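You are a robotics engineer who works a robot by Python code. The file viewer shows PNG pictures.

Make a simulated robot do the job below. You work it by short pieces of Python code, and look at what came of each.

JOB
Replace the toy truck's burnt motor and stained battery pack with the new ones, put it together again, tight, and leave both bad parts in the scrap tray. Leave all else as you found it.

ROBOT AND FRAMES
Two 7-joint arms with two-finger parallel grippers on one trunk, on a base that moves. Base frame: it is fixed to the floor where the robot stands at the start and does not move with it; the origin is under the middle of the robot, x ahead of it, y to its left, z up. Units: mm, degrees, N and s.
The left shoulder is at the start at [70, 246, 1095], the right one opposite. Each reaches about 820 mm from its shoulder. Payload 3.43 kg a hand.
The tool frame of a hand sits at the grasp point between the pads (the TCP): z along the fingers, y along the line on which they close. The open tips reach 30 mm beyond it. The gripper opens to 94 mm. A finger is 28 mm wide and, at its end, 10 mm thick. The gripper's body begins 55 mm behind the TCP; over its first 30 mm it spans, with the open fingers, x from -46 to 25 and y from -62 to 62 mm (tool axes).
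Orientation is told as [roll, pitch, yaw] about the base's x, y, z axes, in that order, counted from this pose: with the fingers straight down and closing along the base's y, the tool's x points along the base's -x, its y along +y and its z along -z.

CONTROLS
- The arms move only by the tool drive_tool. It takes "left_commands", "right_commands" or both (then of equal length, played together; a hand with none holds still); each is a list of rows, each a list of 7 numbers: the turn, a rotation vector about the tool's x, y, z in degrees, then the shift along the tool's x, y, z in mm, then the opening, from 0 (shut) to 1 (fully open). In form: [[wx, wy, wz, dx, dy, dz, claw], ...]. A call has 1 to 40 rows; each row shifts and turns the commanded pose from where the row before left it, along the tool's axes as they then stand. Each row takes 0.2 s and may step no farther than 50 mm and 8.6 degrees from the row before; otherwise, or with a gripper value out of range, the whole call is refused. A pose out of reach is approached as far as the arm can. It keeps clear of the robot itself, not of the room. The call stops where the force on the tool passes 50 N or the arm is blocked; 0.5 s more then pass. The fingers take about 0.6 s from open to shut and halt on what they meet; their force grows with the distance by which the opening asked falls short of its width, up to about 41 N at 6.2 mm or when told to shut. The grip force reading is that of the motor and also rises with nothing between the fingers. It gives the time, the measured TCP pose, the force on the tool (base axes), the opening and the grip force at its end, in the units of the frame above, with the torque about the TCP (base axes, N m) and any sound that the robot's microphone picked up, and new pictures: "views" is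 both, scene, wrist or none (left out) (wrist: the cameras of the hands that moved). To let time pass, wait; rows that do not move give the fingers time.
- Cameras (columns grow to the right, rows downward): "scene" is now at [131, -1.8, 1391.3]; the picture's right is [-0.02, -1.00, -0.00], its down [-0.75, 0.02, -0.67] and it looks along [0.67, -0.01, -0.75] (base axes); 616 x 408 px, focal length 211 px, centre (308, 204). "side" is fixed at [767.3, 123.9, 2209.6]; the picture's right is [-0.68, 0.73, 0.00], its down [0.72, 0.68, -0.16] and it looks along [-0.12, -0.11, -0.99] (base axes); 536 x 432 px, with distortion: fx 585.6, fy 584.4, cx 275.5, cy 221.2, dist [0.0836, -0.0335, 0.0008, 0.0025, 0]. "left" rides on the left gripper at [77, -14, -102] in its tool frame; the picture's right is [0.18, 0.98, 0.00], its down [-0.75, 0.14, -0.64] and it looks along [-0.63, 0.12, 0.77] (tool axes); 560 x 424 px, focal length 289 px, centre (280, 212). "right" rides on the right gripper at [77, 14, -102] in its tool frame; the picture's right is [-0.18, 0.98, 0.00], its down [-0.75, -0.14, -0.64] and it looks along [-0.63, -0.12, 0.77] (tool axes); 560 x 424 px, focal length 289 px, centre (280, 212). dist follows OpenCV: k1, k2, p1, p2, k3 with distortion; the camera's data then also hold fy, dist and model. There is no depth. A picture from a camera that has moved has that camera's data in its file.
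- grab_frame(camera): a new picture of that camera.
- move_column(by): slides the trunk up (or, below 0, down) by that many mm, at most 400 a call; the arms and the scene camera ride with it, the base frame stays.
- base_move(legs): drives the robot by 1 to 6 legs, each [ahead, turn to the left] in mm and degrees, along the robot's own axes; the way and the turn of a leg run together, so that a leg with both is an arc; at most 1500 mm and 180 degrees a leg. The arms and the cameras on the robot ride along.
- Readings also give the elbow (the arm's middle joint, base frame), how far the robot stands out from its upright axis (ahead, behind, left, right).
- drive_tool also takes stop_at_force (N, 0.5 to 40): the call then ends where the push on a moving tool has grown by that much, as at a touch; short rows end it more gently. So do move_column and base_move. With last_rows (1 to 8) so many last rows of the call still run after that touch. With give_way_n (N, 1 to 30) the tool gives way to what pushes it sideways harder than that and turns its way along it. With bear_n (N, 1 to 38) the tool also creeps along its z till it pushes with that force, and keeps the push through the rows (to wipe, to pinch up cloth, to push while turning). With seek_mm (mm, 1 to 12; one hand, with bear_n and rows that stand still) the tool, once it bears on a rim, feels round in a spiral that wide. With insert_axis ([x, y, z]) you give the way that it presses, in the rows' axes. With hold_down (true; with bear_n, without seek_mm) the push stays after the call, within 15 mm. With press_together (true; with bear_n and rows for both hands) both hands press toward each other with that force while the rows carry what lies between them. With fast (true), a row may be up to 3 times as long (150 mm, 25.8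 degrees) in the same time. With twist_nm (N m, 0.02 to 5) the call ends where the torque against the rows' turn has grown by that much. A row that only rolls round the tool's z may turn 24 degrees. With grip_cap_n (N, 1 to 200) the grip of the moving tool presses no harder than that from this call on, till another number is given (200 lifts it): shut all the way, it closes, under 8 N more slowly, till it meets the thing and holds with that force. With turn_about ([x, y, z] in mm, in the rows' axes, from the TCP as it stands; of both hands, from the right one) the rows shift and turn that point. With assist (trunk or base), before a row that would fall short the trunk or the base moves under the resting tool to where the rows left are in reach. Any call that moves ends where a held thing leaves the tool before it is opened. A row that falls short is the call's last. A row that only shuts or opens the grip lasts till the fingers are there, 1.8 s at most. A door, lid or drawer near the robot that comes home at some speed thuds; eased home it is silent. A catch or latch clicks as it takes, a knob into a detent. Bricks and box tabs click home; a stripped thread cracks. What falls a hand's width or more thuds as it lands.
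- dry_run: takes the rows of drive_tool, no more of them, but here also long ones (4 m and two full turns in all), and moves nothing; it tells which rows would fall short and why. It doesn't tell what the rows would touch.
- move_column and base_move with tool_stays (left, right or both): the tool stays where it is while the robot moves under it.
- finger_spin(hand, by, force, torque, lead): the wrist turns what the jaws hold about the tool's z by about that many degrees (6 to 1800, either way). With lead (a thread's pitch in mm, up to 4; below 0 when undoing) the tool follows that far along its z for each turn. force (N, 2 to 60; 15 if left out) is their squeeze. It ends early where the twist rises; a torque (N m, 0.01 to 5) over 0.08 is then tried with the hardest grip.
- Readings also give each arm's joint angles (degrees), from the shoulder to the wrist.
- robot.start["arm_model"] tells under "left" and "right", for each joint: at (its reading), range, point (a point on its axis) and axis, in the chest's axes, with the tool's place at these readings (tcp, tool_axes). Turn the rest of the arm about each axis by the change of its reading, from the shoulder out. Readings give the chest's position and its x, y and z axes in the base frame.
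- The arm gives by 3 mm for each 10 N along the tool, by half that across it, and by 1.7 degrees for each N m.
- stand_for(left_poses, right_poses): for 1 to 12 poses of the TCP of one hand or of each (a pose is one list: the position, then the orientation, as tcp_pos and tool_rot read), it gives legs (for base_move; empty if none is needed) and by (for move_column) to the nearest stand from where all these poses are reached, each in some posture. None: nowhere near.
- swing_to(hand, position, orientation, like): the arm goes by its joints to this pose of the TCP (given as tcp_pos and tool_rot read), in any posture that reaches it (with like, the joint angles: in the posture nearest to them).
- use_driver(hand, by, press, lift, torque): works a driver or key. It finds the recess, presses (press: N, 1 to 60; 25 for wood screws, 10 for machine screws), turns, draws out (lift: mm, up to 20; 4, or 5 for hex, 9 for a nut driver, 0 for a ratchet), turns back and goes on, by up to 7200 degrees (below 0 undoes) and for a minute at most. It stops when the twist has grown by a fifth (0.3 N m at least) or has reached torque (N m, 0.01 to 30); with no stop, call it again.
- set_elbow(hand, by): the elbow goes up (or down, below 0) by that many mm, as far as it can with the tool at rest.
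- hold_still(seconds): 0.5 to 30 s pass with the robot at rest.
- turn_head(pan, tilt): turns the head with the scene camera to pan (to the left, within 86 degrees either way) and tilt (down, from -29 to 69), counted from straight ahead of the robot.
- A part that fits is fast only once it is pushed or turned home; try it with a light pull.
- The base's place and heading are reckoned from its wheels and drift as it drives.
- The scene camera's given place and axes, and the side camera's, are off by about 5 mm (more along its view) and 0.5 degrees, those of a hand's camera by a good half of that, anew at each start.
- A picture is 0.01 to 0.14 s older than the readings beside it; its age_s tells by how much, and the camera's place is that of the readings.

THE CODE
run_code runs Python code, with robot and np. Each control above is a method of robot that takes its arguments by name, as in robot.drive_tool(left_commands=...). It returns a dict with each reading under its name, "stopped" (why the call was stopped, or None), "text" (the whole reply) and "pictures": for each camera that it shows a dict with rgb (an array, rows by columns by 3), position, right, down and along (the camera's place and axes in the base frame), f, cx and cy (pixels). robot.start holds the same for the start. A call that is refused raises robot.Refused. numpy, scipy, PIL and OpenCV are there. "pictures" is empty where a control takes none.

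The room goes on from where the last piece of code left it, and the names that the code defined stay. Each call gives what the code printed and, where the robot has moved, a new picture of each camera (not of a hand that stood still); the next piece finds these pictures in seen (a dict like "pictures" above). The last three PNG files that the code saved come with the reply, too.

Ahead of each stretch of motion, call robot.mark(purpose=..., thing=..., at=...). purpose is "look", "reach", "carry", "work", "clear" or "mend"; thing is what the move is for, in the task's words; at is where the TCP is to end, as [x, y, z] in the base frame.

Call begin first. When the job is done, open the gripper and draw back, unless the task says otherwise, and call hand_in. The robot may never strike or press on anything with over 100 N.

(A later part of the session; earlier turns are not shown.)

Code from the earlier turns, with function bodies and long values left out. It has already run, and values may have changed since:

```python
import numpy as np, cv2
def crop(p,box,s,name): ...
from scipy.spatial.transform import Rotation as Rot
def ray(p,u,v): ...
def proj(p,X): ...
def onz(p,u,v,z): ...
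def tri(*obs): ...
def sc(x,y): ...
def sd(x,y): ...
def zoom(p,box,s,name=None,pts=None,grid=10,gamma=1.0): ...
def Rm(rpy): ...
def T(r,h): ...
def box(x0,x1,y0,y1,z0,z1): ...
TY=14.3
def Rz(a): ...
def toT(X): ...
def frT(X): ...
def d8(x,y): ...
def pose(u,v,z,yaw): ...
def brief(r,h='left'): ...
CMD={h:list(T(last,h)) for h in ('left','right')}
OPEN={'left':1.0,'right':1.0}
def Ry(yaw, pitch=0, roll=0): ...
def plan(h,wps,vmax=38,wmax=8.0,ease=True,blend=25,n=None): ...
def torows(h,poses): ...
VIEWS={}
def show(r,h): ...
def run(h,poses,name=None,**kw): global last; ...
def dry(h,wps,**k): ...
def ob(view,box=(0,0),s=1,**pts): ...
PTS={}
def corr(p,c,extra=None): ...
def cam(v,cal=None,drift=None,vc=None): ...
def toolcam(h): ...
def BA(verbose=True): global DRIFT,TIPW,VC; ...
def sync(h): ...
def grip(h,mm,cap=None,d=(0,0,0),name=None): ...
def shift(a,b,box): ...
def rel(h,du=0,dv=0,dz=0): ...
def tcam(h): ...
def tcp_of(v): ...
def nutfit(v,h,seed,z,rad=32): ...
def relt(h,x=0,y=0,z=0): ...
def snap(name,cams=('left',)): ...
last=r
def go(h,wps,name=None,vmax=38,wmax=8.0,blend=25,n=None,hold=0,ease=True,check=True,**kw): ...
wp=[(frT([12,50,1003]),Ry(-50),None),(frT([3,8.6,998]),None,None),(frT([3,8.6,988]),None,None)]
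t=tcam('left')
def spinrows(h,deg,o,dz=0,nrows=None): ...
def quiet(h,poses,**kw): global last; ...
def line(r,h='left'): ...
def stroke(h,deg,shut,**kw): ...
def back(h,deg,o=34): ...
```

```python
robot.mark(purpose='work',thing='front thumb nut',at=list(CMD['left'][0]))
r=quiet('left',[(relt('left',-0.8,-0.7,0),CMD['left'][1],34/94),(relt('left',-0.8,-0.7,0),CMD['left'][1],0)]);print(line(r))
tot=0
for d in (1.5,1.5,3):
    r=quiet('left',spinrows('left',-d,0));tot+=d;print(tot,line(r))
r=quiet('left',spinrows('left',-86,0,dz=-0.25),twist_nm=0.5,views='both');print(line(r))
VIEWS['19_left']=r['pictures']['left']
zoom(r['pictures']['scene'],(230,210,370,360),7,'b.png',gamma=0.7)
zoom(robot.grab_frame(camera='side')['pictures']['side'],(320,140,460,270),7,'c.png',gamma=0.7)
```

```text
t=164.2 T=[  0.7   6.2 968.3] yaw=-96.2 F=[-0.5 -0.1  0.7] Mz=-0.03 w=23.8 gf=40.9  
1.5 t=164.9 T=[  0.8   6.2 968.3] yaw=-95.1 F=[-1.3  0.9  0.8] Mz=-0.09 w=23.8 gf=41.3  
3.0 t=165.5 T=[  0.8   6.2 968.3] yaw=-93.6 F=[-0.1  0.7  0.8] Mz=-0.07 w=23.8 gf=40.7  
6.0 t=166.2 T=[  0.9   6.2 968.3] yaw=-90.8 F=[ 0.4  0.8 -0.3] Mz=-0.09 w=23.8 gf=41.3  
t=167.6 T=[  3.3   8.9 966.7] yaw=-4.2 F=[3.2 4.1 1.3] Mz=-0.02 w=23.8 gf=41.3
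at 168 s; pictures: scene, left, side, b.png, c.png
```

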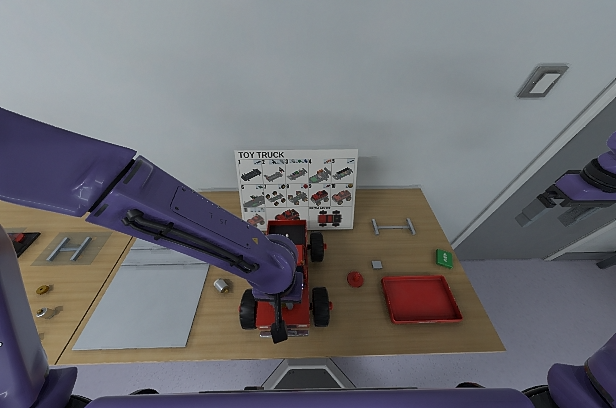

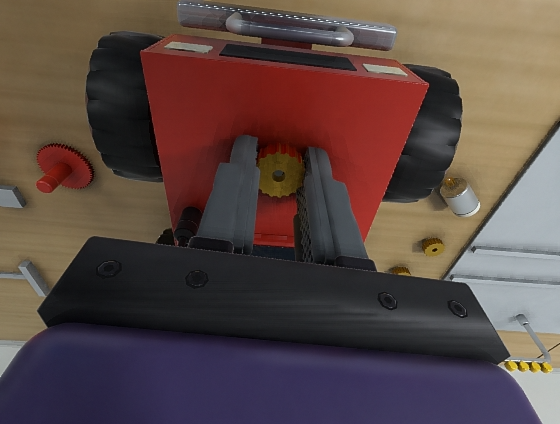

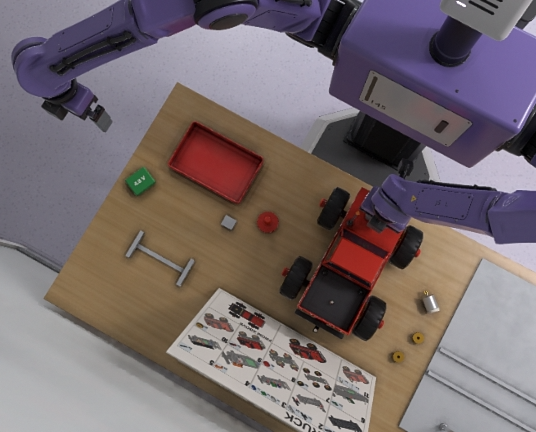

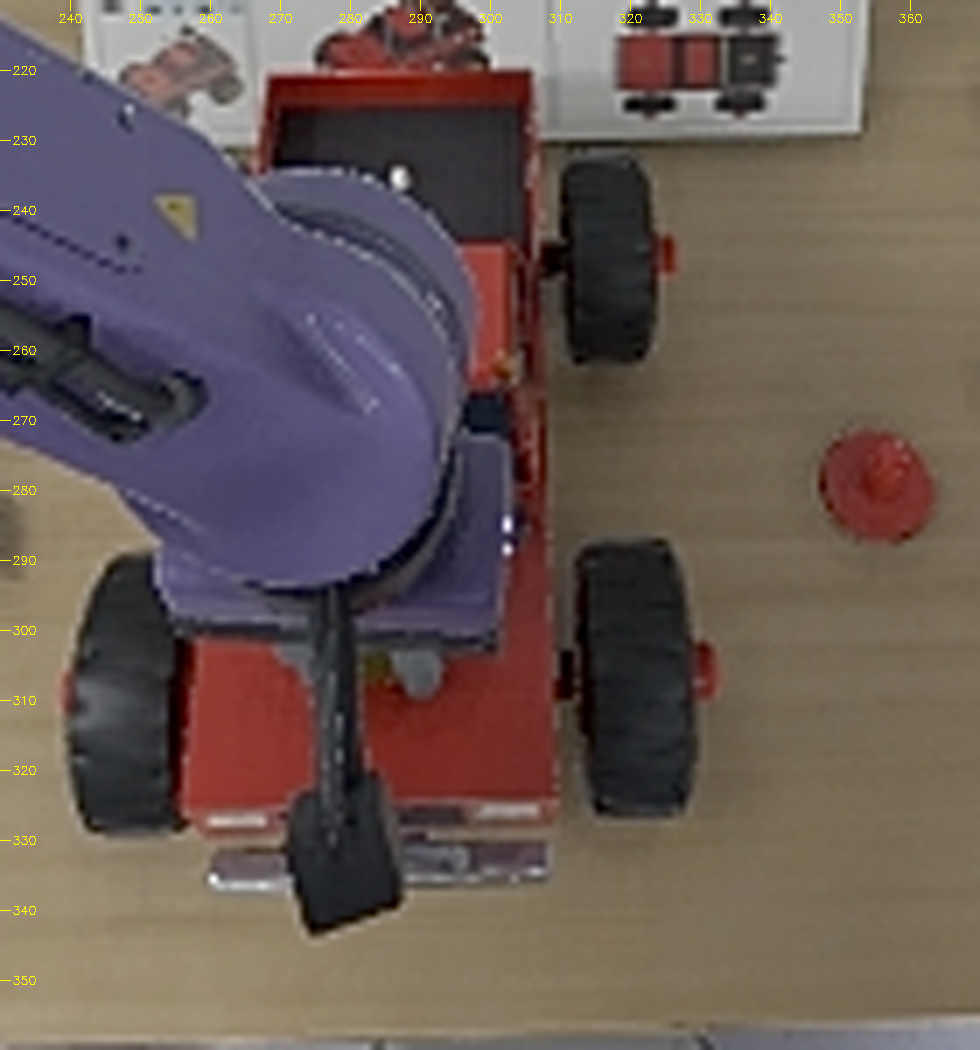

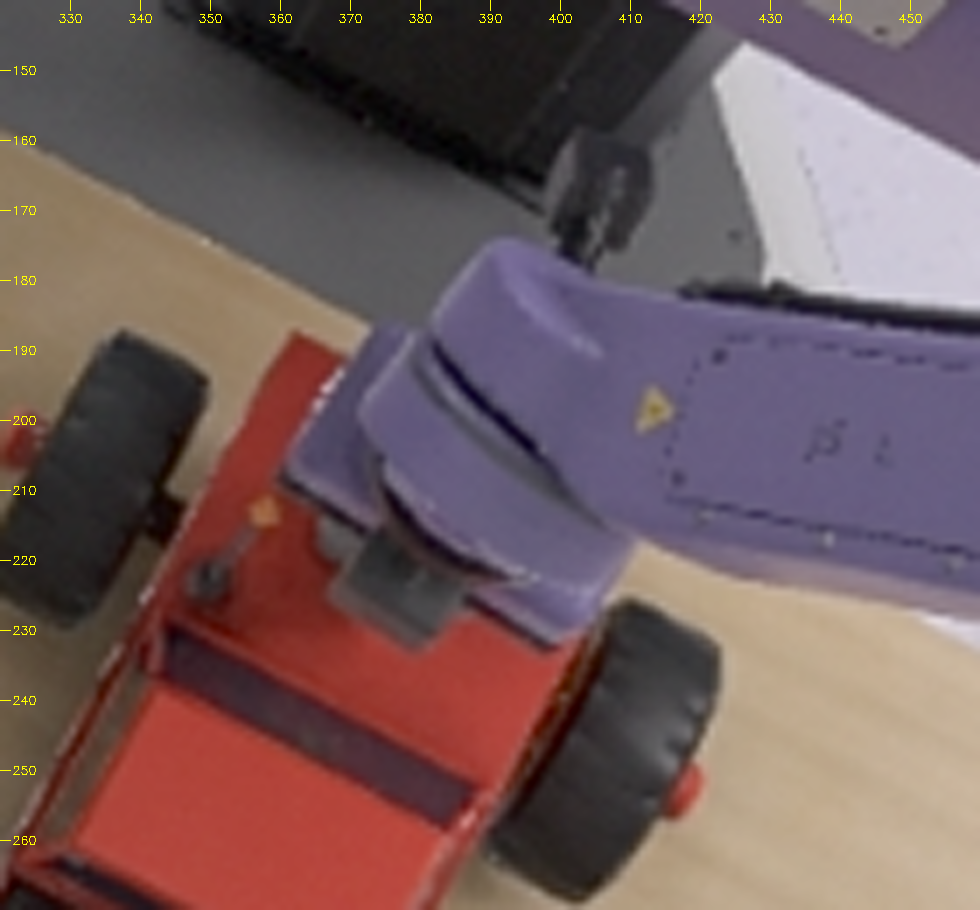

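```python
class Spin:
    """strokes between two yaws; each end keeps its own small centring offset, trimmed by the side force"""
    def __init__(s,h,pA,RA,pB,RB): s.h=h;s.p={'A':np.array(pA),'B':np.array(pB)};s.R={'A':RA,'B':RB}
    def to(s,e,o,dz=0,n=4,frac=1.0,**kw):
        p0,R_=CMD[s.h]
        for k in 'AB': s.p[k][2]+=dz
        ang=Rot.from_matrix(R_.T@s.R[e]).as_rotvec(degrees=True)[2]*frac
        ps=[(p0,R_,o/94)] if abs(o/94-OPEN[s.h])>1e-3 else []
        ps+=[(p0+(s.p[e]-p0)*frac*(i+1)/n,R_@Rz(ang*(i+1)/n),o/94) for i in range(n)]
        r=quiet(s.h,ps,**kw)
        if o<26 and not r['stopped'] and frac==1:
            F=np.array(r[s.h+'_force']);F[2]=0
            if np.linalg.norm(F)>1.5: s.p[e]+=np.clip(0.12*F,-.6,.6)
        return r
pB=CMD['left'][0].copy();RB=CMD['left'][1].copy()
SP=Spin('left',pB.copy(),RB@Rz(92),pB+Rz(TY)@np.array([0.5,0.6,0]),RB)
for i in range(2,8):
    r=SP.to('A',34)
    if r['stopped']: print(line(r));break
    r=SP.to('B',21,dz=0.255);print(i,line(r))
    if r['stopped'] or np.linalg.norm(r['left_force'])>10: break
snap('20')
print(nutfit('20_left','left',(278,177),20))
zoom(VIEWS['20_left'],(200,110,360,250),7,'a.png',gamma=0.7)
```

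```text
2 t=171.8 T=[  2.8   6.7 968.7] yaw=-4.2 F=[1.9 2.  1.3] Mz=-0.01 w=24.1 gf=20.2  
3 t=175.6 T=[  4.5   7.6 967.8] yaw=-4.1 F=[4.  3.7 1.6] Mz=-0.04 w=23.9 gf=19.4  
4 t=180.2 T=[  2.6   7.2 969.6] yaw=-4.2 F=[1. 2. 1.] Mz=-0.03 w=23.8 gf=19.6  
5 t=184.4 T=[  2.6   7.3 968.6] yaw=-4.3 F=[ 0.3 -0.2 -0.1] Mz=0.01 w=23.8 gf=16.0  
6 t=188.9 T=[  1.    8.8 970.9] yaw=-4.2 F=[2.1 0.2 3.1] Mz=0.0 w=23.5 gf=19.8  
7 t=192.7 T=[  2.6   7.  969.8] yaw=-4.3 F=[-0.  -0.8  1.2] Mz=-0.01 w=23.6 gf=19.0  
(array([-0.3, -0.2, 12.8]), 0.33)
at 193 s; pictures: scene, side, a.png
```

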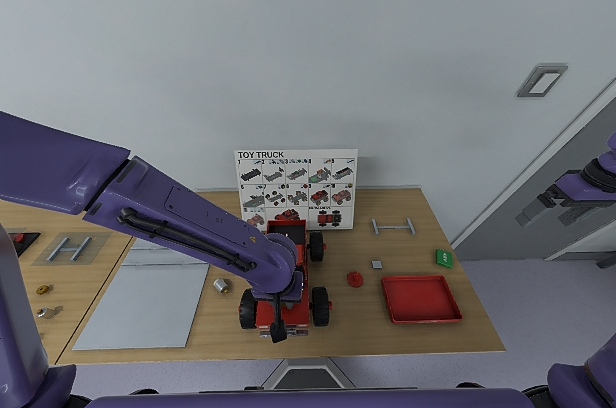

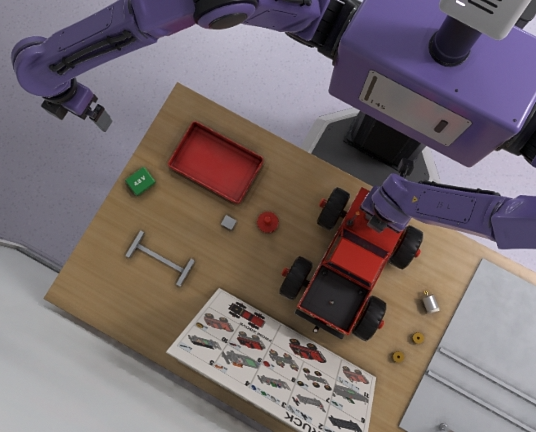

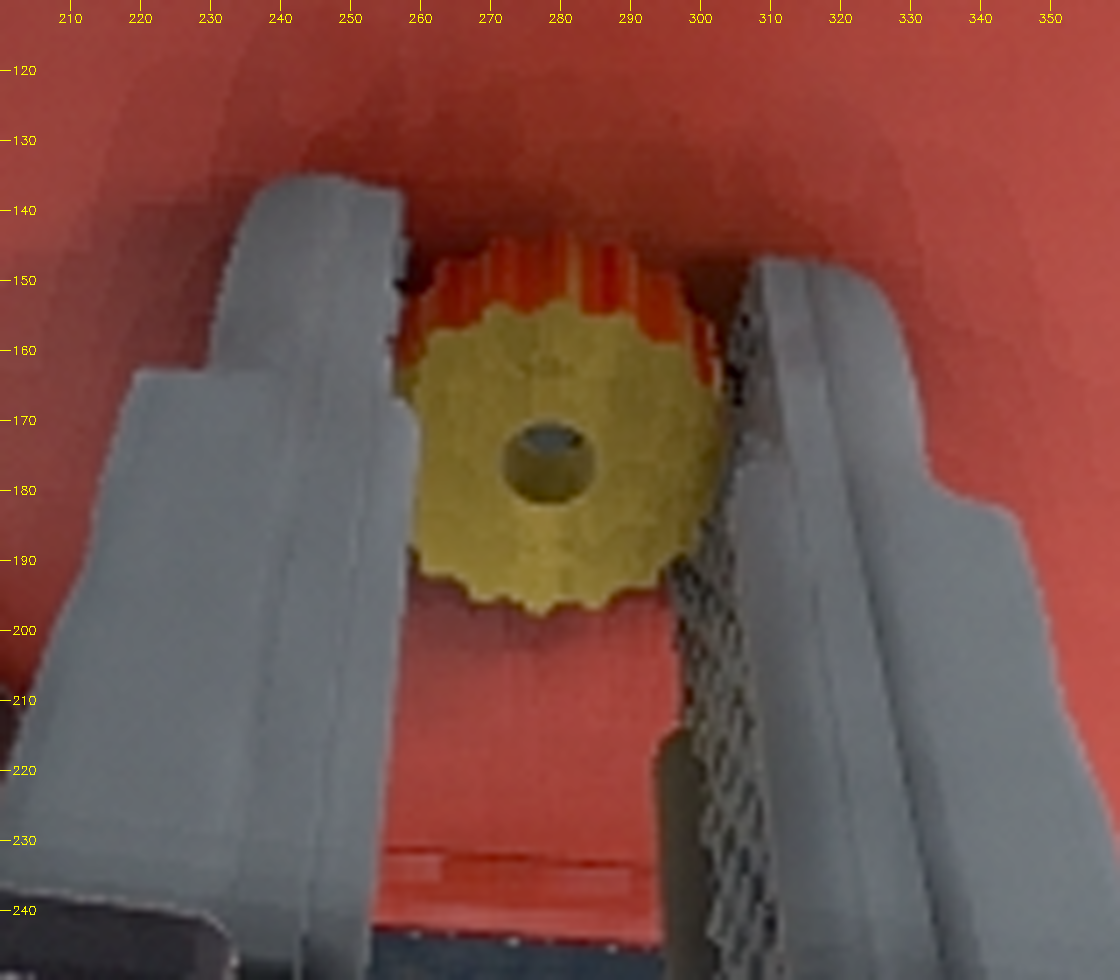

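```python
for i in range(8,18):
    r=SP.to('A',34)
    if r['stopped']: print(line(r));break
    r=SP.to('B',21,dz=0.32);print(i,line(r))
    if r['stopped'] or np.linalg.norm(r['left_force'])>10: break
    if i>=16:
        r=quiet('left',[(rel('left',dz=0.6),CMD['left'][1],21/94)]*3);print('  pull',line(r),r.get('left_mean force'))
        if r['left_force'][2]>-1.0: break
snap('21')
zoom(VIEWS['21_left'],(200,110,360,250),7,'a.png',gamma=0.7)
```

```text
8 t=196.5 T=[  3.5   6.9 969.9] yaw=-4.1 F=[0.7 3.2 0.6] Mz=-0.02 w=23.9 gf=20.0  
9 t=200.3 T=[  3.2   7.2 971.3] yaw=-4.3 F=[1.2 0.5 0.6] Mz=-0.03 w=23.8 gf=19.6  
10 t=204.1 T=[  3.5   6.8 971.3] yaw=-4.5 F=[ 1.3 -0.   1.1] Mz=0.0 w=23.9 gf=19.8  
11 t=207.9 T=[  2.5   8.3 971.5] yaw=-4.3 F=[1.6 0.7 1. ] Mz=-0.03 w=23.6 gf=19.7  
12 t=212.1 T=[  2.9   7.  971.9] yaw=-4.3 F=[ 0.8 -0.5  1. ] Mz=-0.04 w=23.5 gf=19.9  
13 t=215.9 T=[  2.9   8.  972. ] yaw=-4.2 F=[-0.7 -0.4  1.2] Mz=-0.04 w=23.7 gf=19.9  
14 t=219.7 T=[  2.9   8.3 973.8] yaw=-4.2 F=[1.  0.  0.4] Mz=0.02 w=23.9 gf=19.9  
15 t=223.5 T=[  3.6   8.5 972. ] yaw=-4.3 F=[-0.8 -1.4 -0.2] Mz=-0.03 w=24.2 gf=19.7  
16 t=227.3 T=[  2.7   7.6 973.7] yaw=-4.2 F=[-1.4 -0.9  1.2] Mz=-0.04 w=24.0 gf=19.7  
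  pull t=228.0 T=[  3.6   7.2 974.6] yaw=-4.3 F=[ 0.3  0.2 -0.2] Mz=0.01 w=24.0 gf=19.8   [-0.52, 0.13, -0.31]
at 228 s; pictures: scene, left, side, a.png
```

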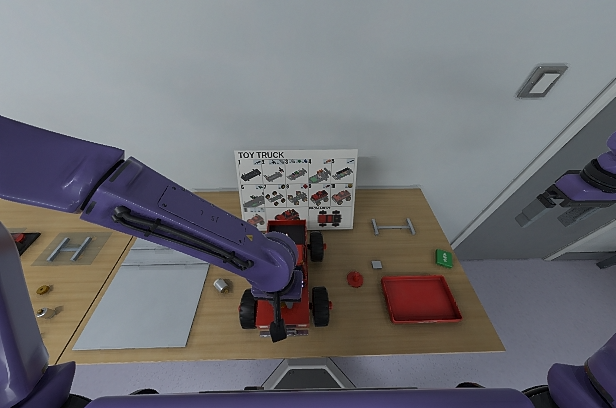

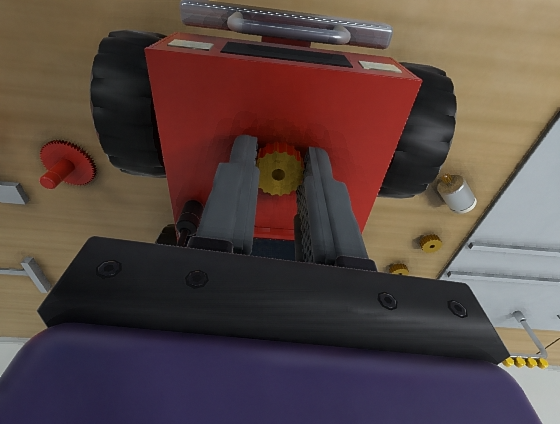

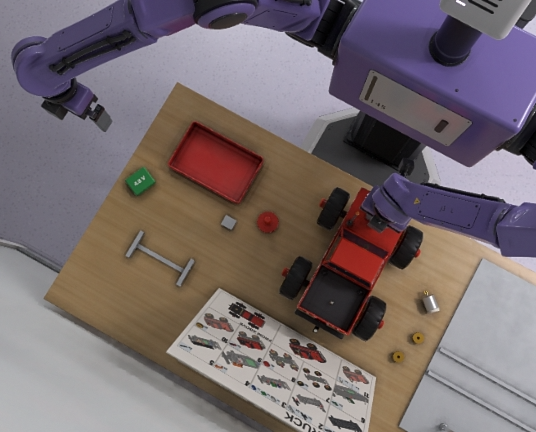

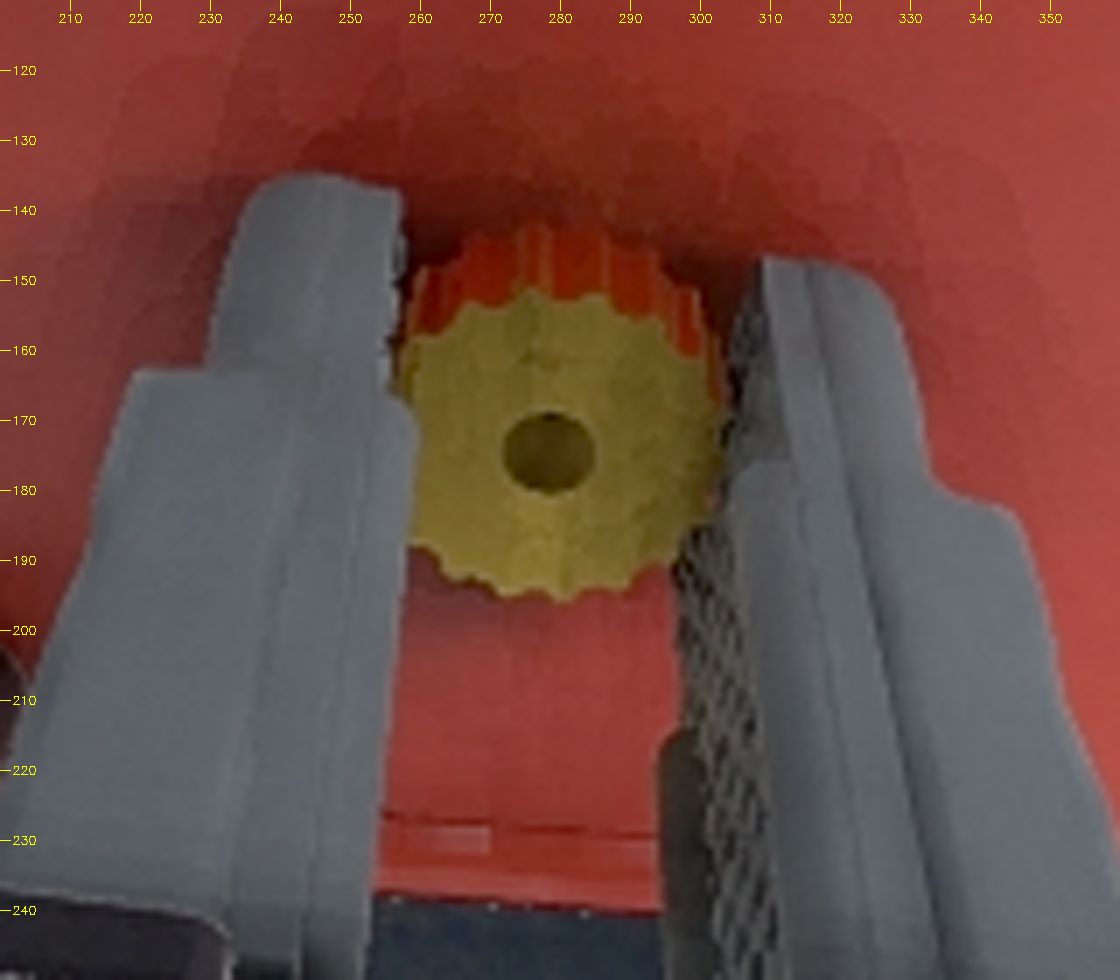

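```python
FN_B=[CMD['left'][0].copy(),CMD['left'][1].copy()]; FN_OFF=SP.p['B']-SP.p['A']
robot.mark(purpose='carry',thing='front thumb nut',at=list(frT([135,178,833])))
r=go('left',[(rel('left',dz=10),None,None)],'22',n=4,ease=False,stop_at_force=2.5)
```

```text
t=229.5 left T=[  2.7   8.  985.5] rot=[ 0.  -0.1 -4.3] cmdT=[  3.    7.2 982.6] F=[-0.4 -0.5  0.2] M=[-0.01, 0.02, -0.03] w=24.0 gf=19.3 stop=None
    q [141.2, 14.8, 48.9, 136.5, -48.2, -50.4, 99.6] {"left joints allow a turn about the tool's z of": [330.0, -140.0]}
at 229 s; pictures: scene, left, side
```

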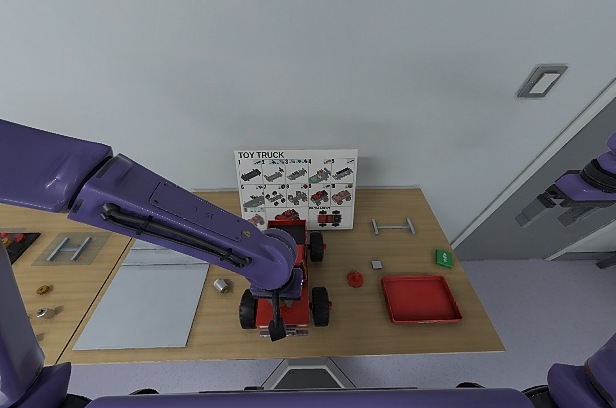

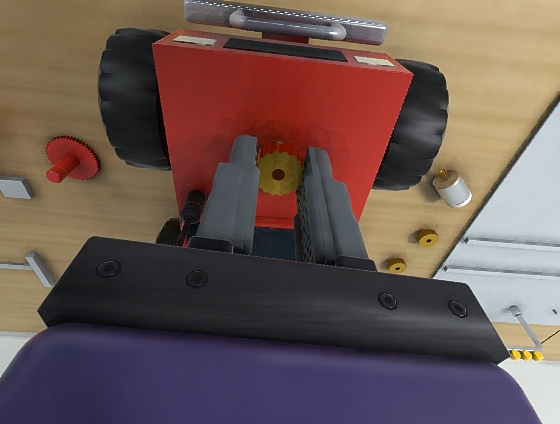

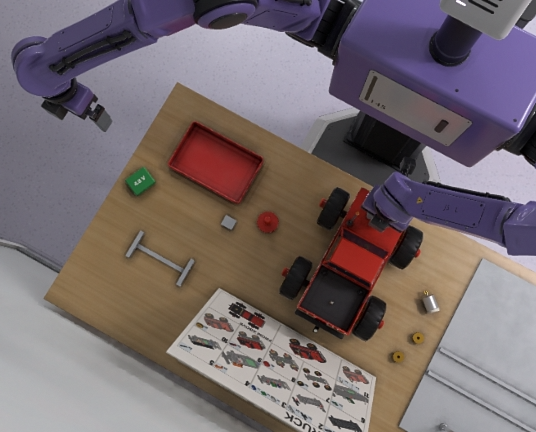

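```python
wp=[(frT([14,55,992]),Ry(-12),None),(frT([75,135,990]),Ry(-55),None),(frT([135,178,940]),Ry(-90),None),(frT([135,178,843]),None,None)]
r=go('left',wp,'23',blend=20)
r=go('left',[(rel('left',dz=-20),None,None)],'24',n=7,ease=False,stop_at_force=3)
```

```text
t=233.3 left T=[136.9 176.8 845.4] rot=[  0.    0.1 -90.4] cmdT=[135. 178. 843.] F=[-1.  -0.9 -0.7] M=[0.01, -0.0, 0.0] w=24.0 gf=19.6 stop=None
    q [108.6, 47.8, 39.7, 115.0, -77.3, -61.0, -10.7] {"left joints allow a turn about the tool's z of": [160.0, -290.0]}
t=235.2 left T=[135.9 177.5 832.2] rot=[ -0.1   0.1 -90.4] cmdT=[135.9 177.5 832.2] F=[ 0.4 -0.3 -0.4] M=[0.02, -0.04, 0.01] w=24.0 gf=19.1 stop=stopped in row 7 (left hand): the force on the tool changed by as much as was asked; the commanded pose now lies on the row's line, as far along as the tool got
    q [106.8, 46.6, 39.2, 113.6, -78.8, -58.9, -10.9] {"left joints allow a turn about the tool's z of": [160.0, -300.0], 'stopped in row 7 (left hand)': "the force on the tool changed by as much as was asked; the commanded pose now lies on the row's line, as far along as the tool got"}
at 235 s; pictures: scene, left, side
```

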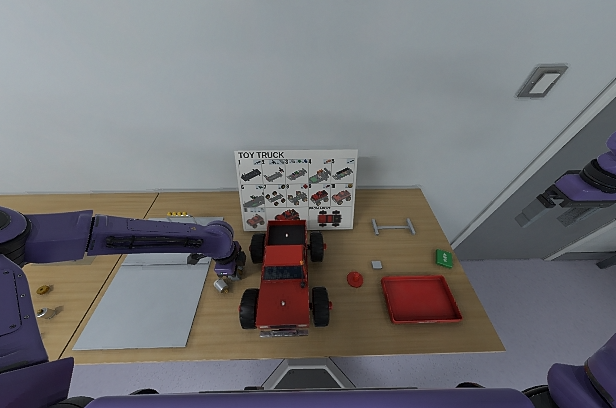

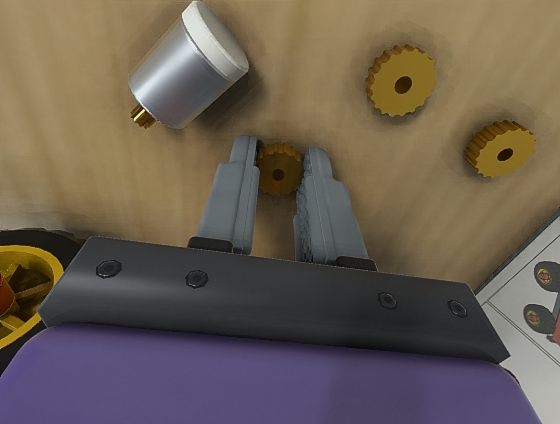

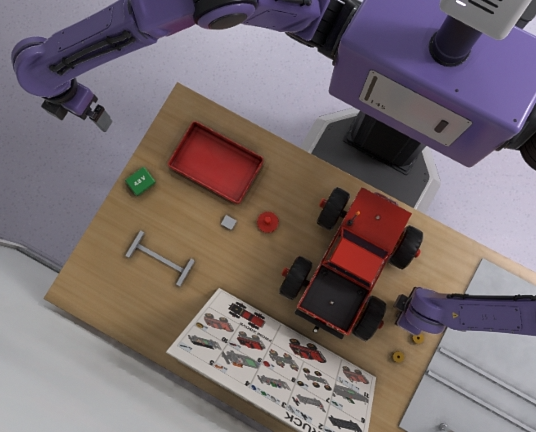

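```python
zoom(VIEWS['18_left'],(360,20,560,300),4,'a.png',gamma=0.7)
zoom(VIEWS['3_left'],(60,0,290,230),5,'b.png',gamma=0.7)
zoom(VIEWS['17_left'],(350,130,520,310),6,'c.png',gamma=0.7)
```

```text
at 235 s; pictures: a.png, b.png, c.png
```

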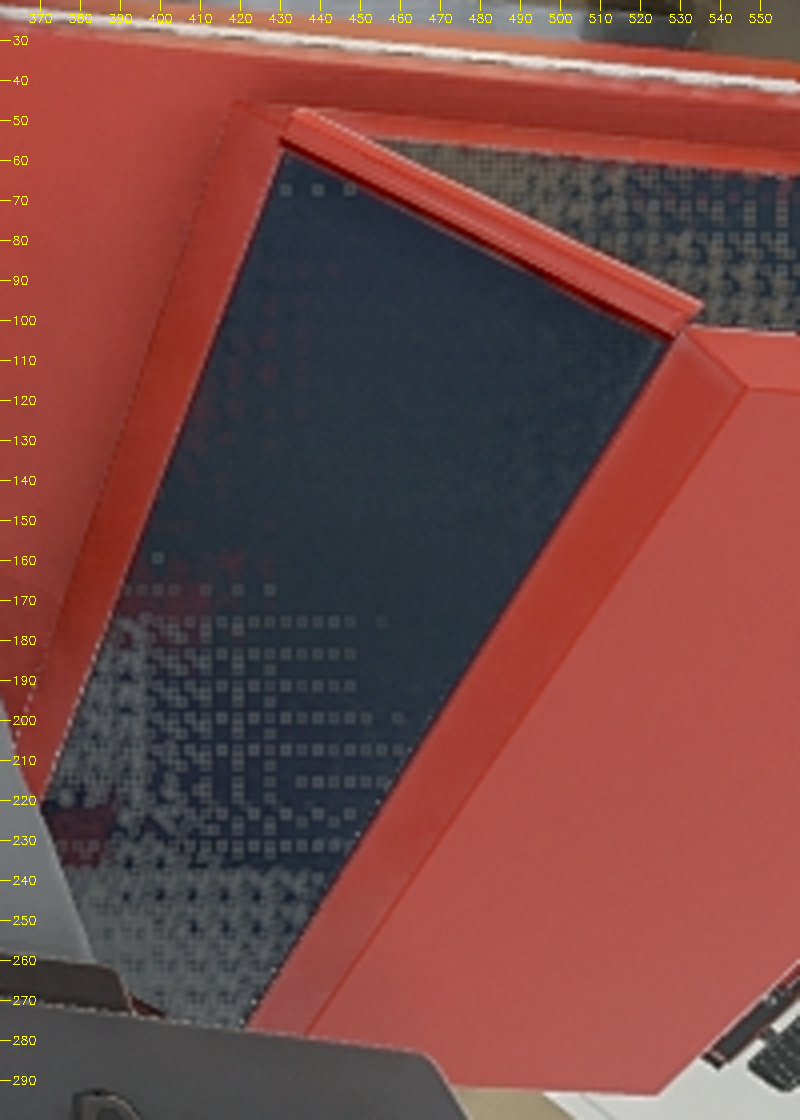

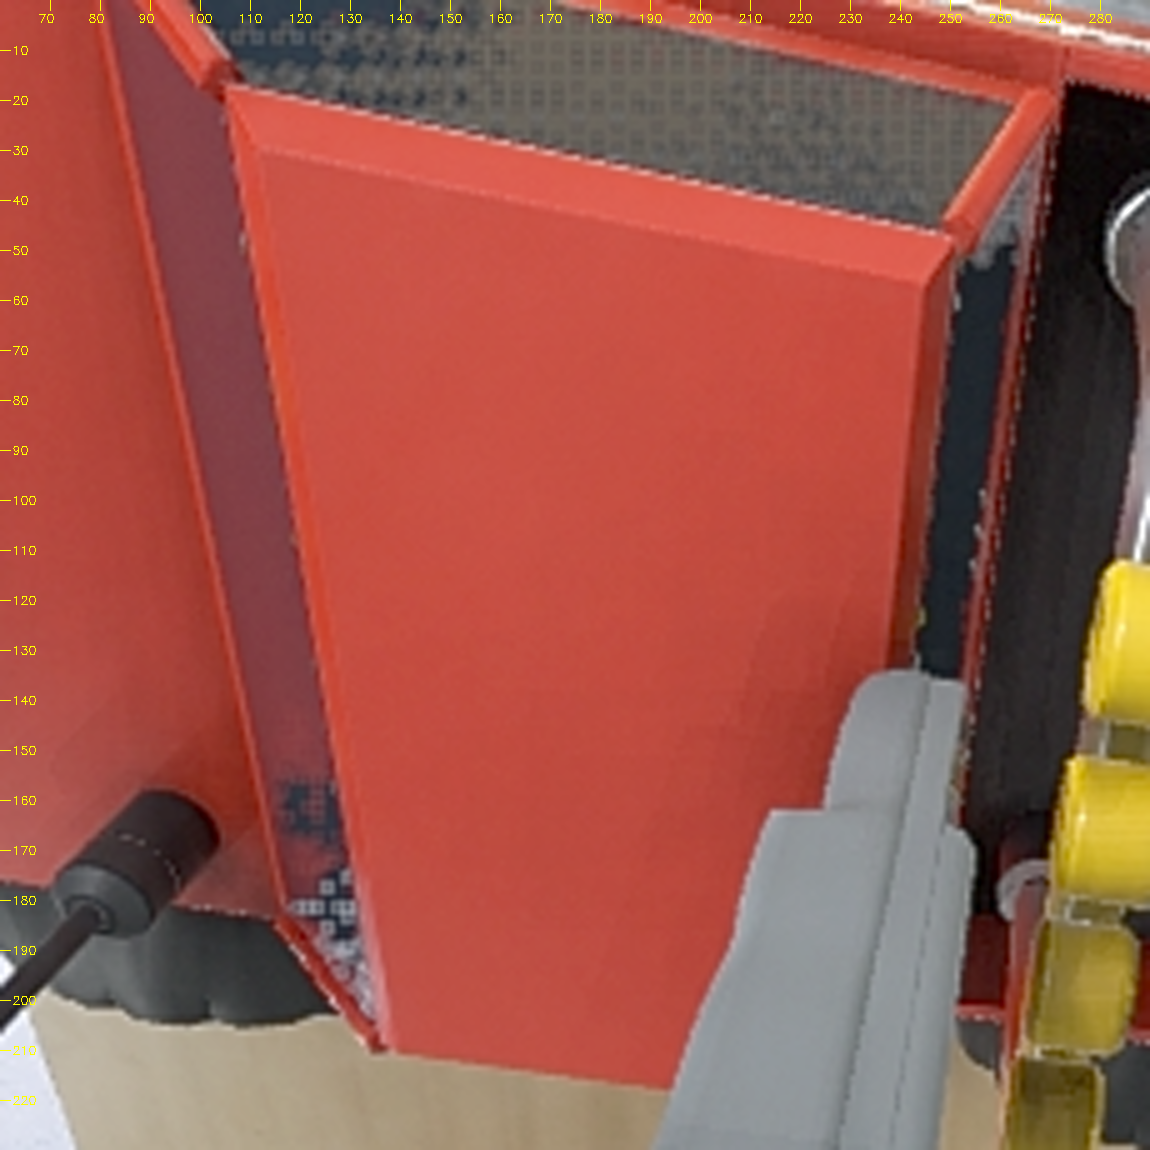

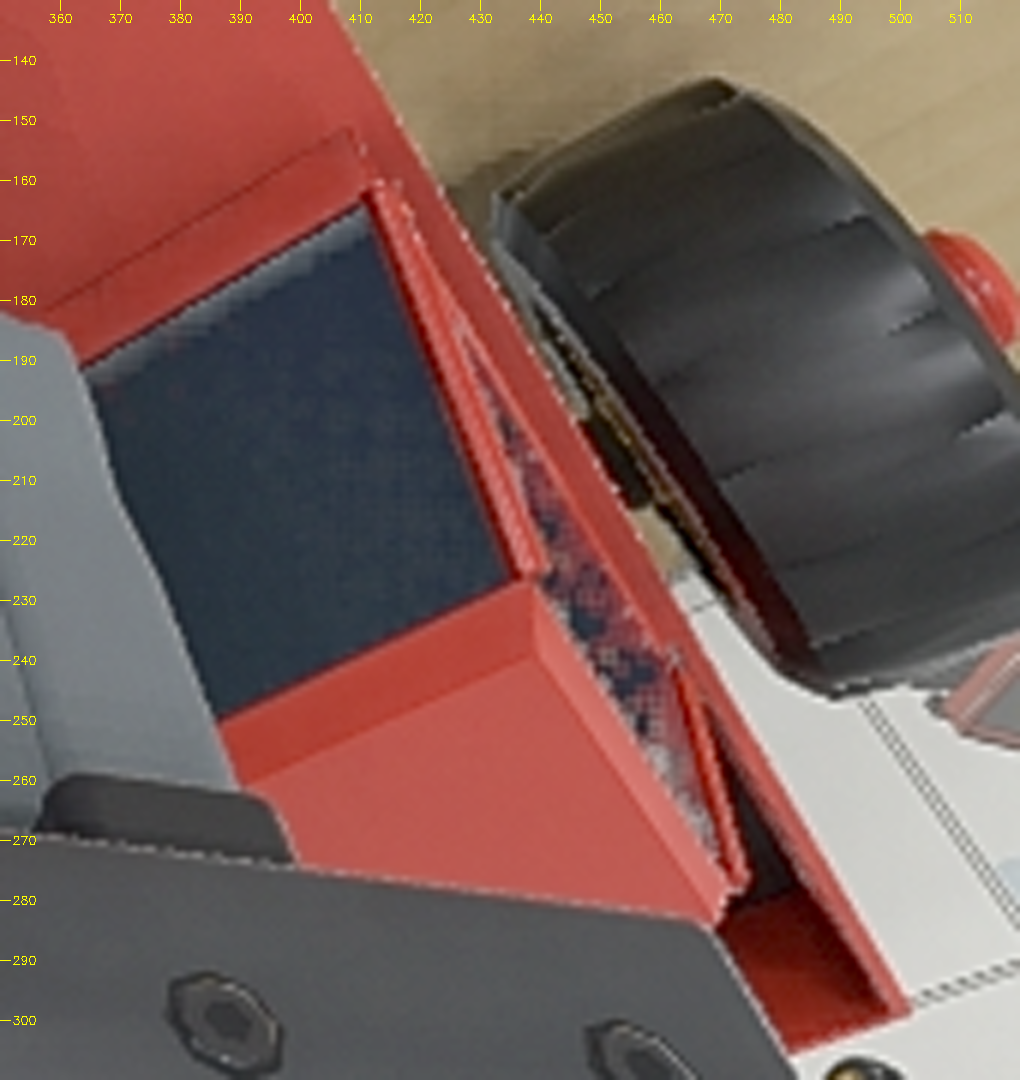

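```python
c18,c3,c17,c2,c9=[cam(v+'_left') for v in('18','3','17','2','9')]
def a18(x,y):return (c18,360+x/4,20+y/4)
def a3(x,y):return (c3,60+x/5,y/5)
def a17(x,y):return (c17,350+x/6,130+y/6)
for n,o in dict(roofFL=[a18(747,386),a3(256,147),a17(533,651)],wsTopL=[a18(683,327),a3(226,86),a17(531,578)],wsBase=[a18(232,101),a17(348,127)],wsLow=[a18(280,143),a17(366,196)],
   roofRL=[a3(921,283),a17(718,922),(c2,220+205/5,45/5)],rearTopL=[a3(952,240),(c2,220+232/5,28/5),a17(730,892)],rearBase=[a3(1060,85),a17(677,655)]).items():
    X,e=tri(*o);print(n,toT(X),e)
zoom(VIEWS['16_left'],(30,0,330,260),4,'a.png',gamma=0.7)
print('skirt',toT(tri((cam('16_left'),178,62),(cam('17_left'),305,-1))[0]))
```

```text
roofFL [ 86.9  54.2 975.8] [0.4 1.  0.7]
wsTopL [ 83.1  57.2 971.1] [0.4 0.9 0.5]
wsBase [ 55.4  64.7 934.5] [0.3 0.3]
wsLow [ 58.4  62.6 941.7] [0.2 0.2]
roofRL [138.5  55.3 976.4] [0.7 1.5 1.4]
rearTopL [141.   57.8 972.3] [0.6 0.8 1.5]
rearBase [148.2  66.3 937. ] [0.9 0.9]
skirt [-39.7  62.7 881.7]
at 235 s; pictures: a.png
```

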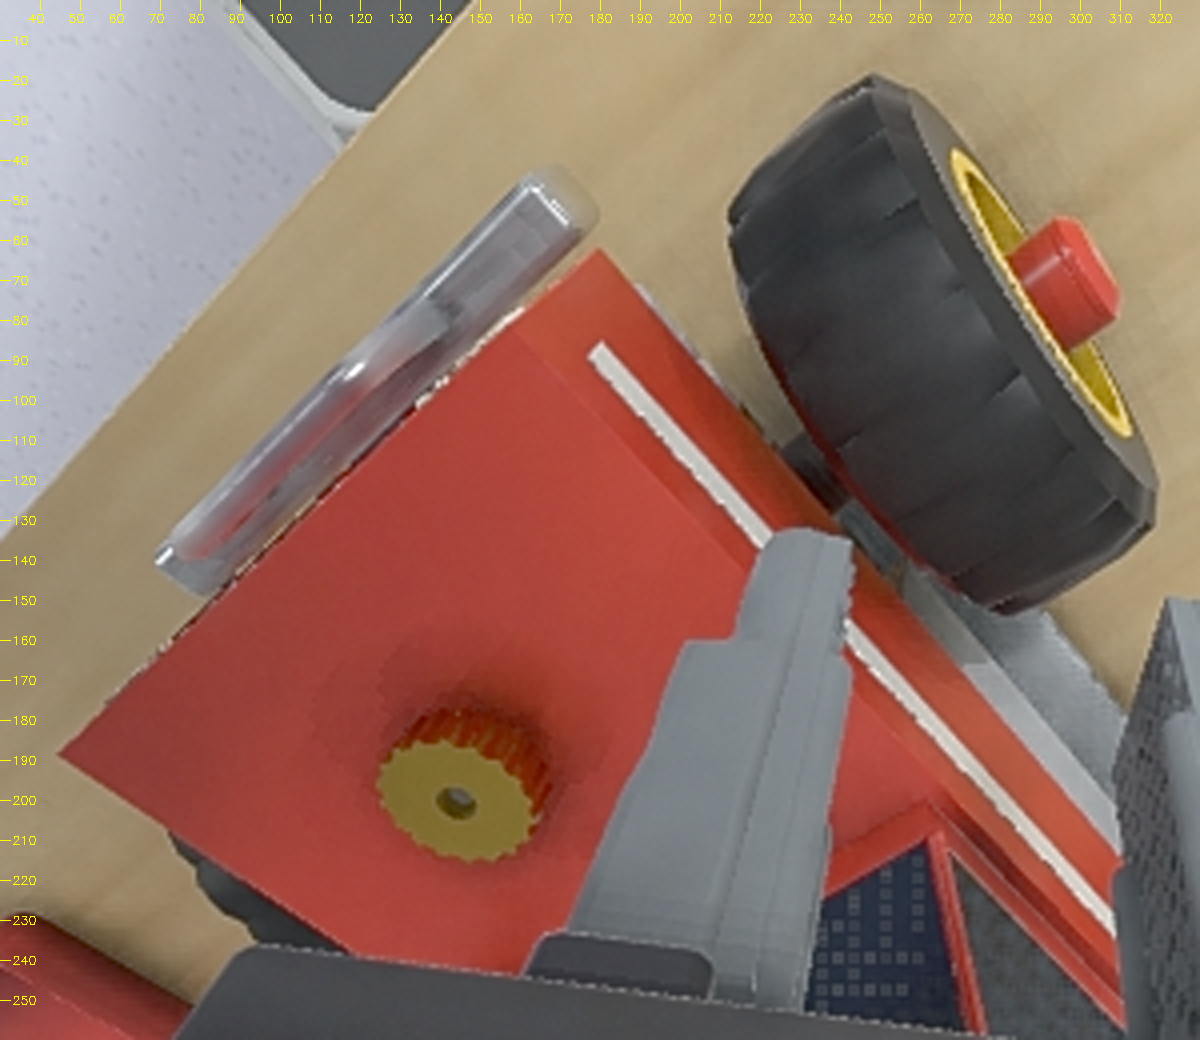

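```python
FNUT_PARK=[CMD['left'][0].copy(),CMD['left'][1].copy()]
robot.mark(purpose='clear',thing='front thumb nut',at=list(rel('left',dz=60)))
r=grip('left',38)
RBODY=Ry(-90,pitch=19);PBODY=frT([119.3,8,970])
robot.mark(purpose='reach',thing='truck body',at=list(PBODY))
pre=PBODY-RBODY[:,2]*45
wp=[(rel('left',dz=70),None,45),(frT([142,150,1030]),Ry(-90,pitch=8),80),(PBODY-RBODY[:,2]*75,RBODY,94),(pre,None,None)]
r=go('left',wp,'25',blend=20)
ed=lambda u,z:[frT([u,v,z]) for v in(-40,-6,8,22,56)]
zoom(VIEWS['25_left'],(100,0,460,280),3,'a.png',gamma=0.7,pts=proj(cam('25_left'),ed(83.1,971.1)+ed(141,972.3)+ed(58.4,941.7)+ed(148.2,937)))
```

```text
t=235.8 left T=[136.  177.5 832. ] rot=[  0.    0.1 -90.4] cmdT=[135.9 177.5 832.2] F=[-0.3 -0.  -0.4] M=[0.04, -0.01, 0.0] w=38.1 gf=0.0 stop=None
    q [106.8, 46.6, 39.2, 113.5, -78.9, -58.9, -10.9] {'left_mean force': [-0.07, 0.09, 0.0], 'right_mean force': [-0.17, 0.12, 0.02], "left joints allow a turn about the tool's z of": [160.0, -300.0]}
t=238.8 left T=[ 134.2    7.8 1013. ] rot=[-18.5  -0.1 -90. ] cmdT=[ 134.     8.  1012.5] F=[-0.  -0.8 -0.8] M=[0.03, -0.01, 0.03] w=93.5 gf=0.1 stop=None
    q [120.2, 20.1, 54.6, 99.0, -19.9, -87.6, -6.8] {"left joints allow a turn about the tool's z of": [230.0, -180.0]}
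at 239 s; pictures: scene, left, side, a.png
```

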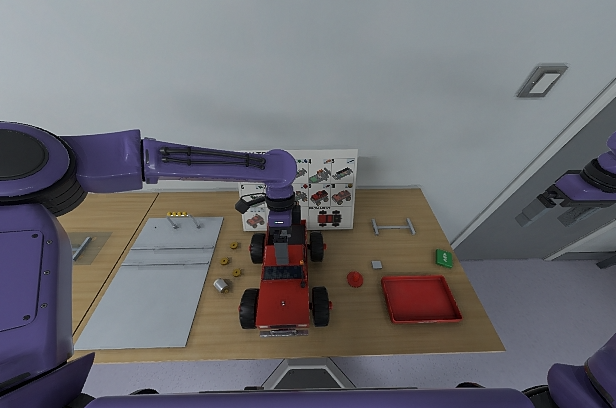

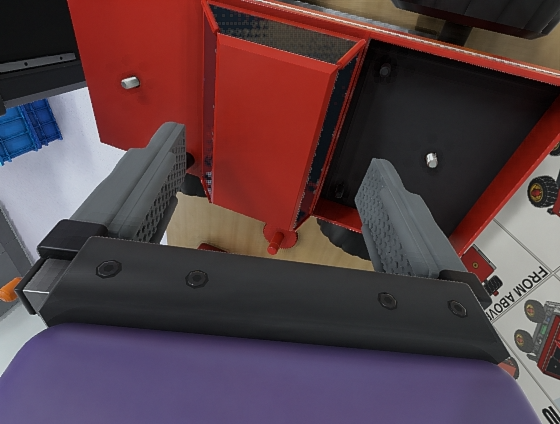

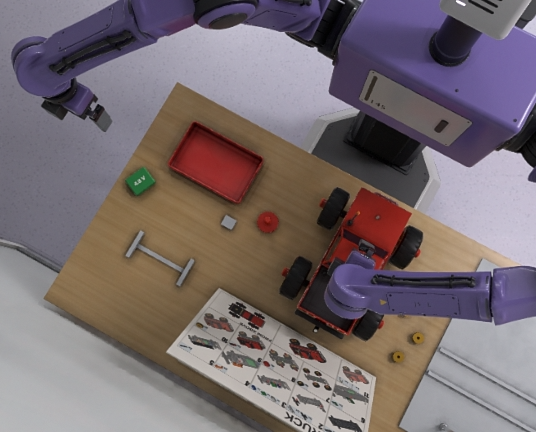

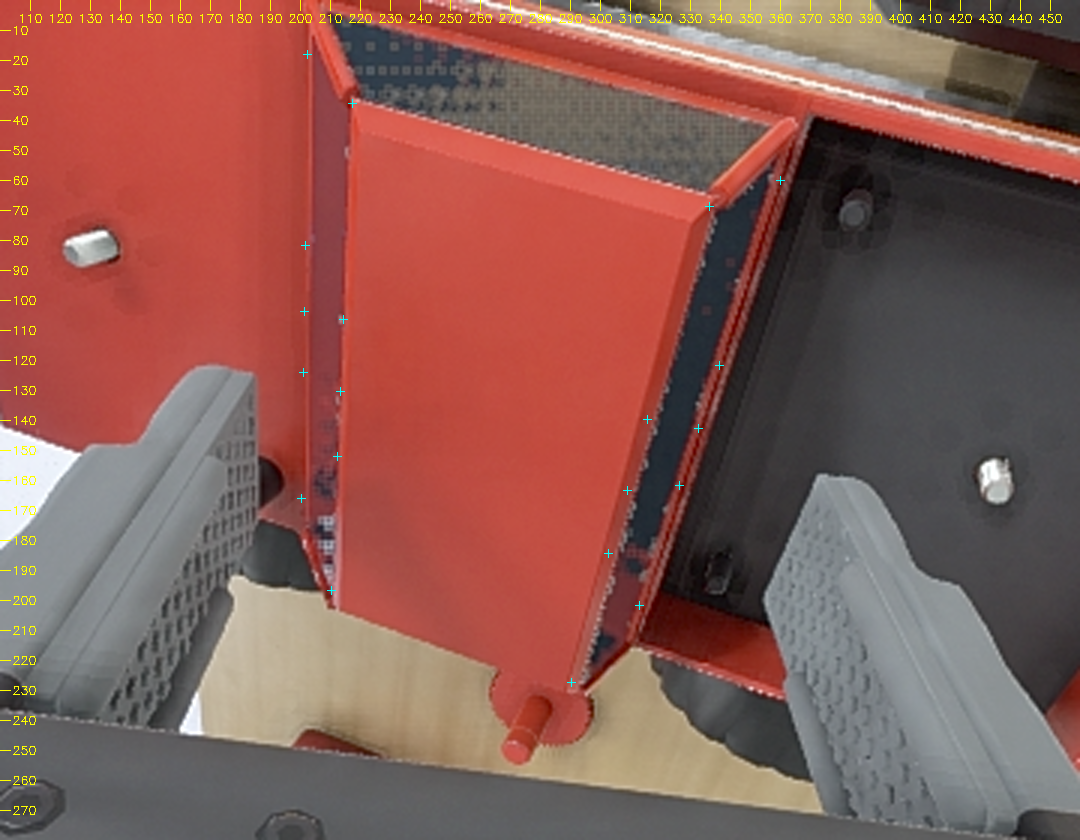

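```python
PBODY=frT([120.2,8,970])
r=go('left',[(PBODY-RBODY[:,2]*18,None,None)],vmax=14)
r=go('left',[(PBODY,None,None)],'26',n=4,ease=False,stop_at_force=4)
if not r['stopped']:
    r=grip('left',0,cap=25,name='27')
```

```text
t=240.0 left T=[126.7   8.8 987. ] rot=[-18.5  -0.1 -90. ] cmdT=[126.1   8.  987. ] F=[ 0.7 -1.1  0.2] M=[-0.01, 0.02, 0.0] w=93.5 gf=0.0 stop=None
    q [118.3, 19.9, 53.2, 100.7, -23.5, -83.3, -7.4] {"left joints allow a turn about the tool's z of": [220.0, -180.0]}
t=241.3 left T=[120.5   8.2 970.1] rot=[-18.5  -0.1 -90. ] cmdT=[120.2   8.  970. ] F=[-0.5  0.3 -0.5] M=[-0.01, 0.0, 0.01] w=93.5 gf=0.1 stop=None
    q [117.0, 19.4, 52.2, 101.7, -25.9, -80.4, -7.7] {"left joints allow a turn about the tool's z of": [220.0, -180.0]}
t=242.3 left T=[118.    7.  969.5] rot=[-18.8   0.  -90.2] cmdT=[120.2   8.  970. ] F=[-4.  -0.1  1.5] M=[0.06, -0.06, -0.01] w=83.6 gf=22.9 stop=None
    q [117.0, 19.4, 52.1, 101.8, -25.7, -80.5, -7.7] {'left_mean force': [-2.69, -0.55, 1.21], 'right_mean force': [-0.2, 0.01, 0.27], "left joints allow a turn about the tool's z of": [220.0, -180.0]}
at 242 s; pictures: scene, left, side
```

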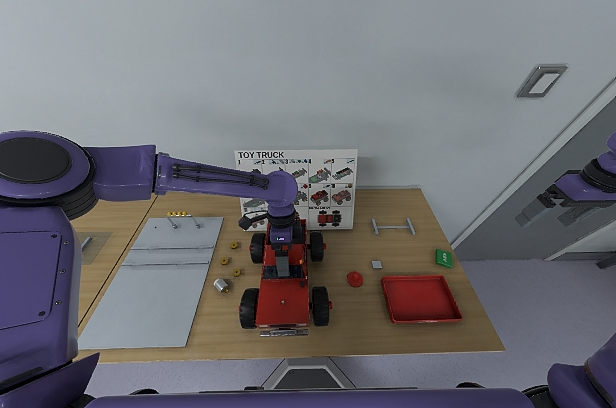

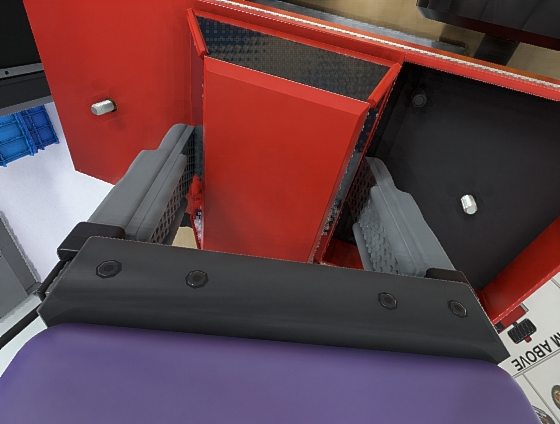

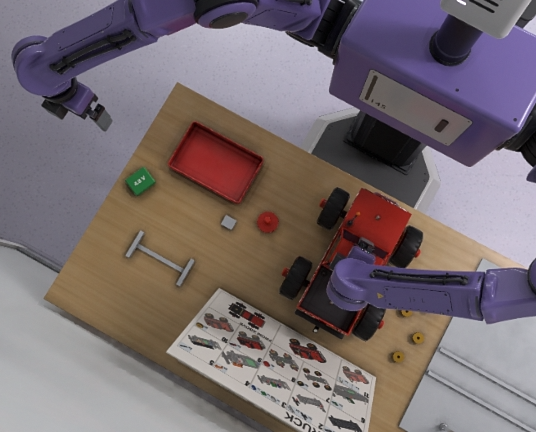

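```python
BODY_GRIP=[rel('left',du=-0.4),CMD['left'][1].copy()]
robot.mark(purpose='carry',thing='truck body',at=list(frT([20,442,880])))
r=go('left',[(rel('left',-0.4,0,1),None,None),(rel('left',-0.4,0,16),None,None)],'28',n=5,ease=False,hold=2,blend=0.5,stop_at_force=10)
for n,bx in (('cabFL',(185,0,225,70)),('cabRL',(350,50,420,125)),('pin',(405,85,435,115)),('hoodR',(60,160,120,195))):
    print(n,shift(VIEWS['27_left'],VIEWS['28_left'],bx))
```

```text
t=243.9 left T=[119.6   8.  984.5] rot=[-18.9   0.  -90.2] cmdT=[119.8   8.  986. ] F=[-1.7 -0.6 -2. ] M=[-0.02, 0.06, 0.01] w=83.6 gf=23.3 stop=None
    q [118.1, 20.4, 53.4, 102.2, -24.3, -82.8, -6.5] {'left_mean force': [-2.32, -0.65, -1.84], 'right_mean force': [0.18, -0.16, -0.16], "left joints allow a turn about the tool's z of": [230.0, -180.0]}
cabFL [0.09, -0.05, 0.97]
cabRL [-0.02, 0.05, 0.99]
pin [-0.01, 0.23, 0.99]
hoodR [0.05, -0.03, 1.0]
at 244 s; pictures: scene, left, side
```

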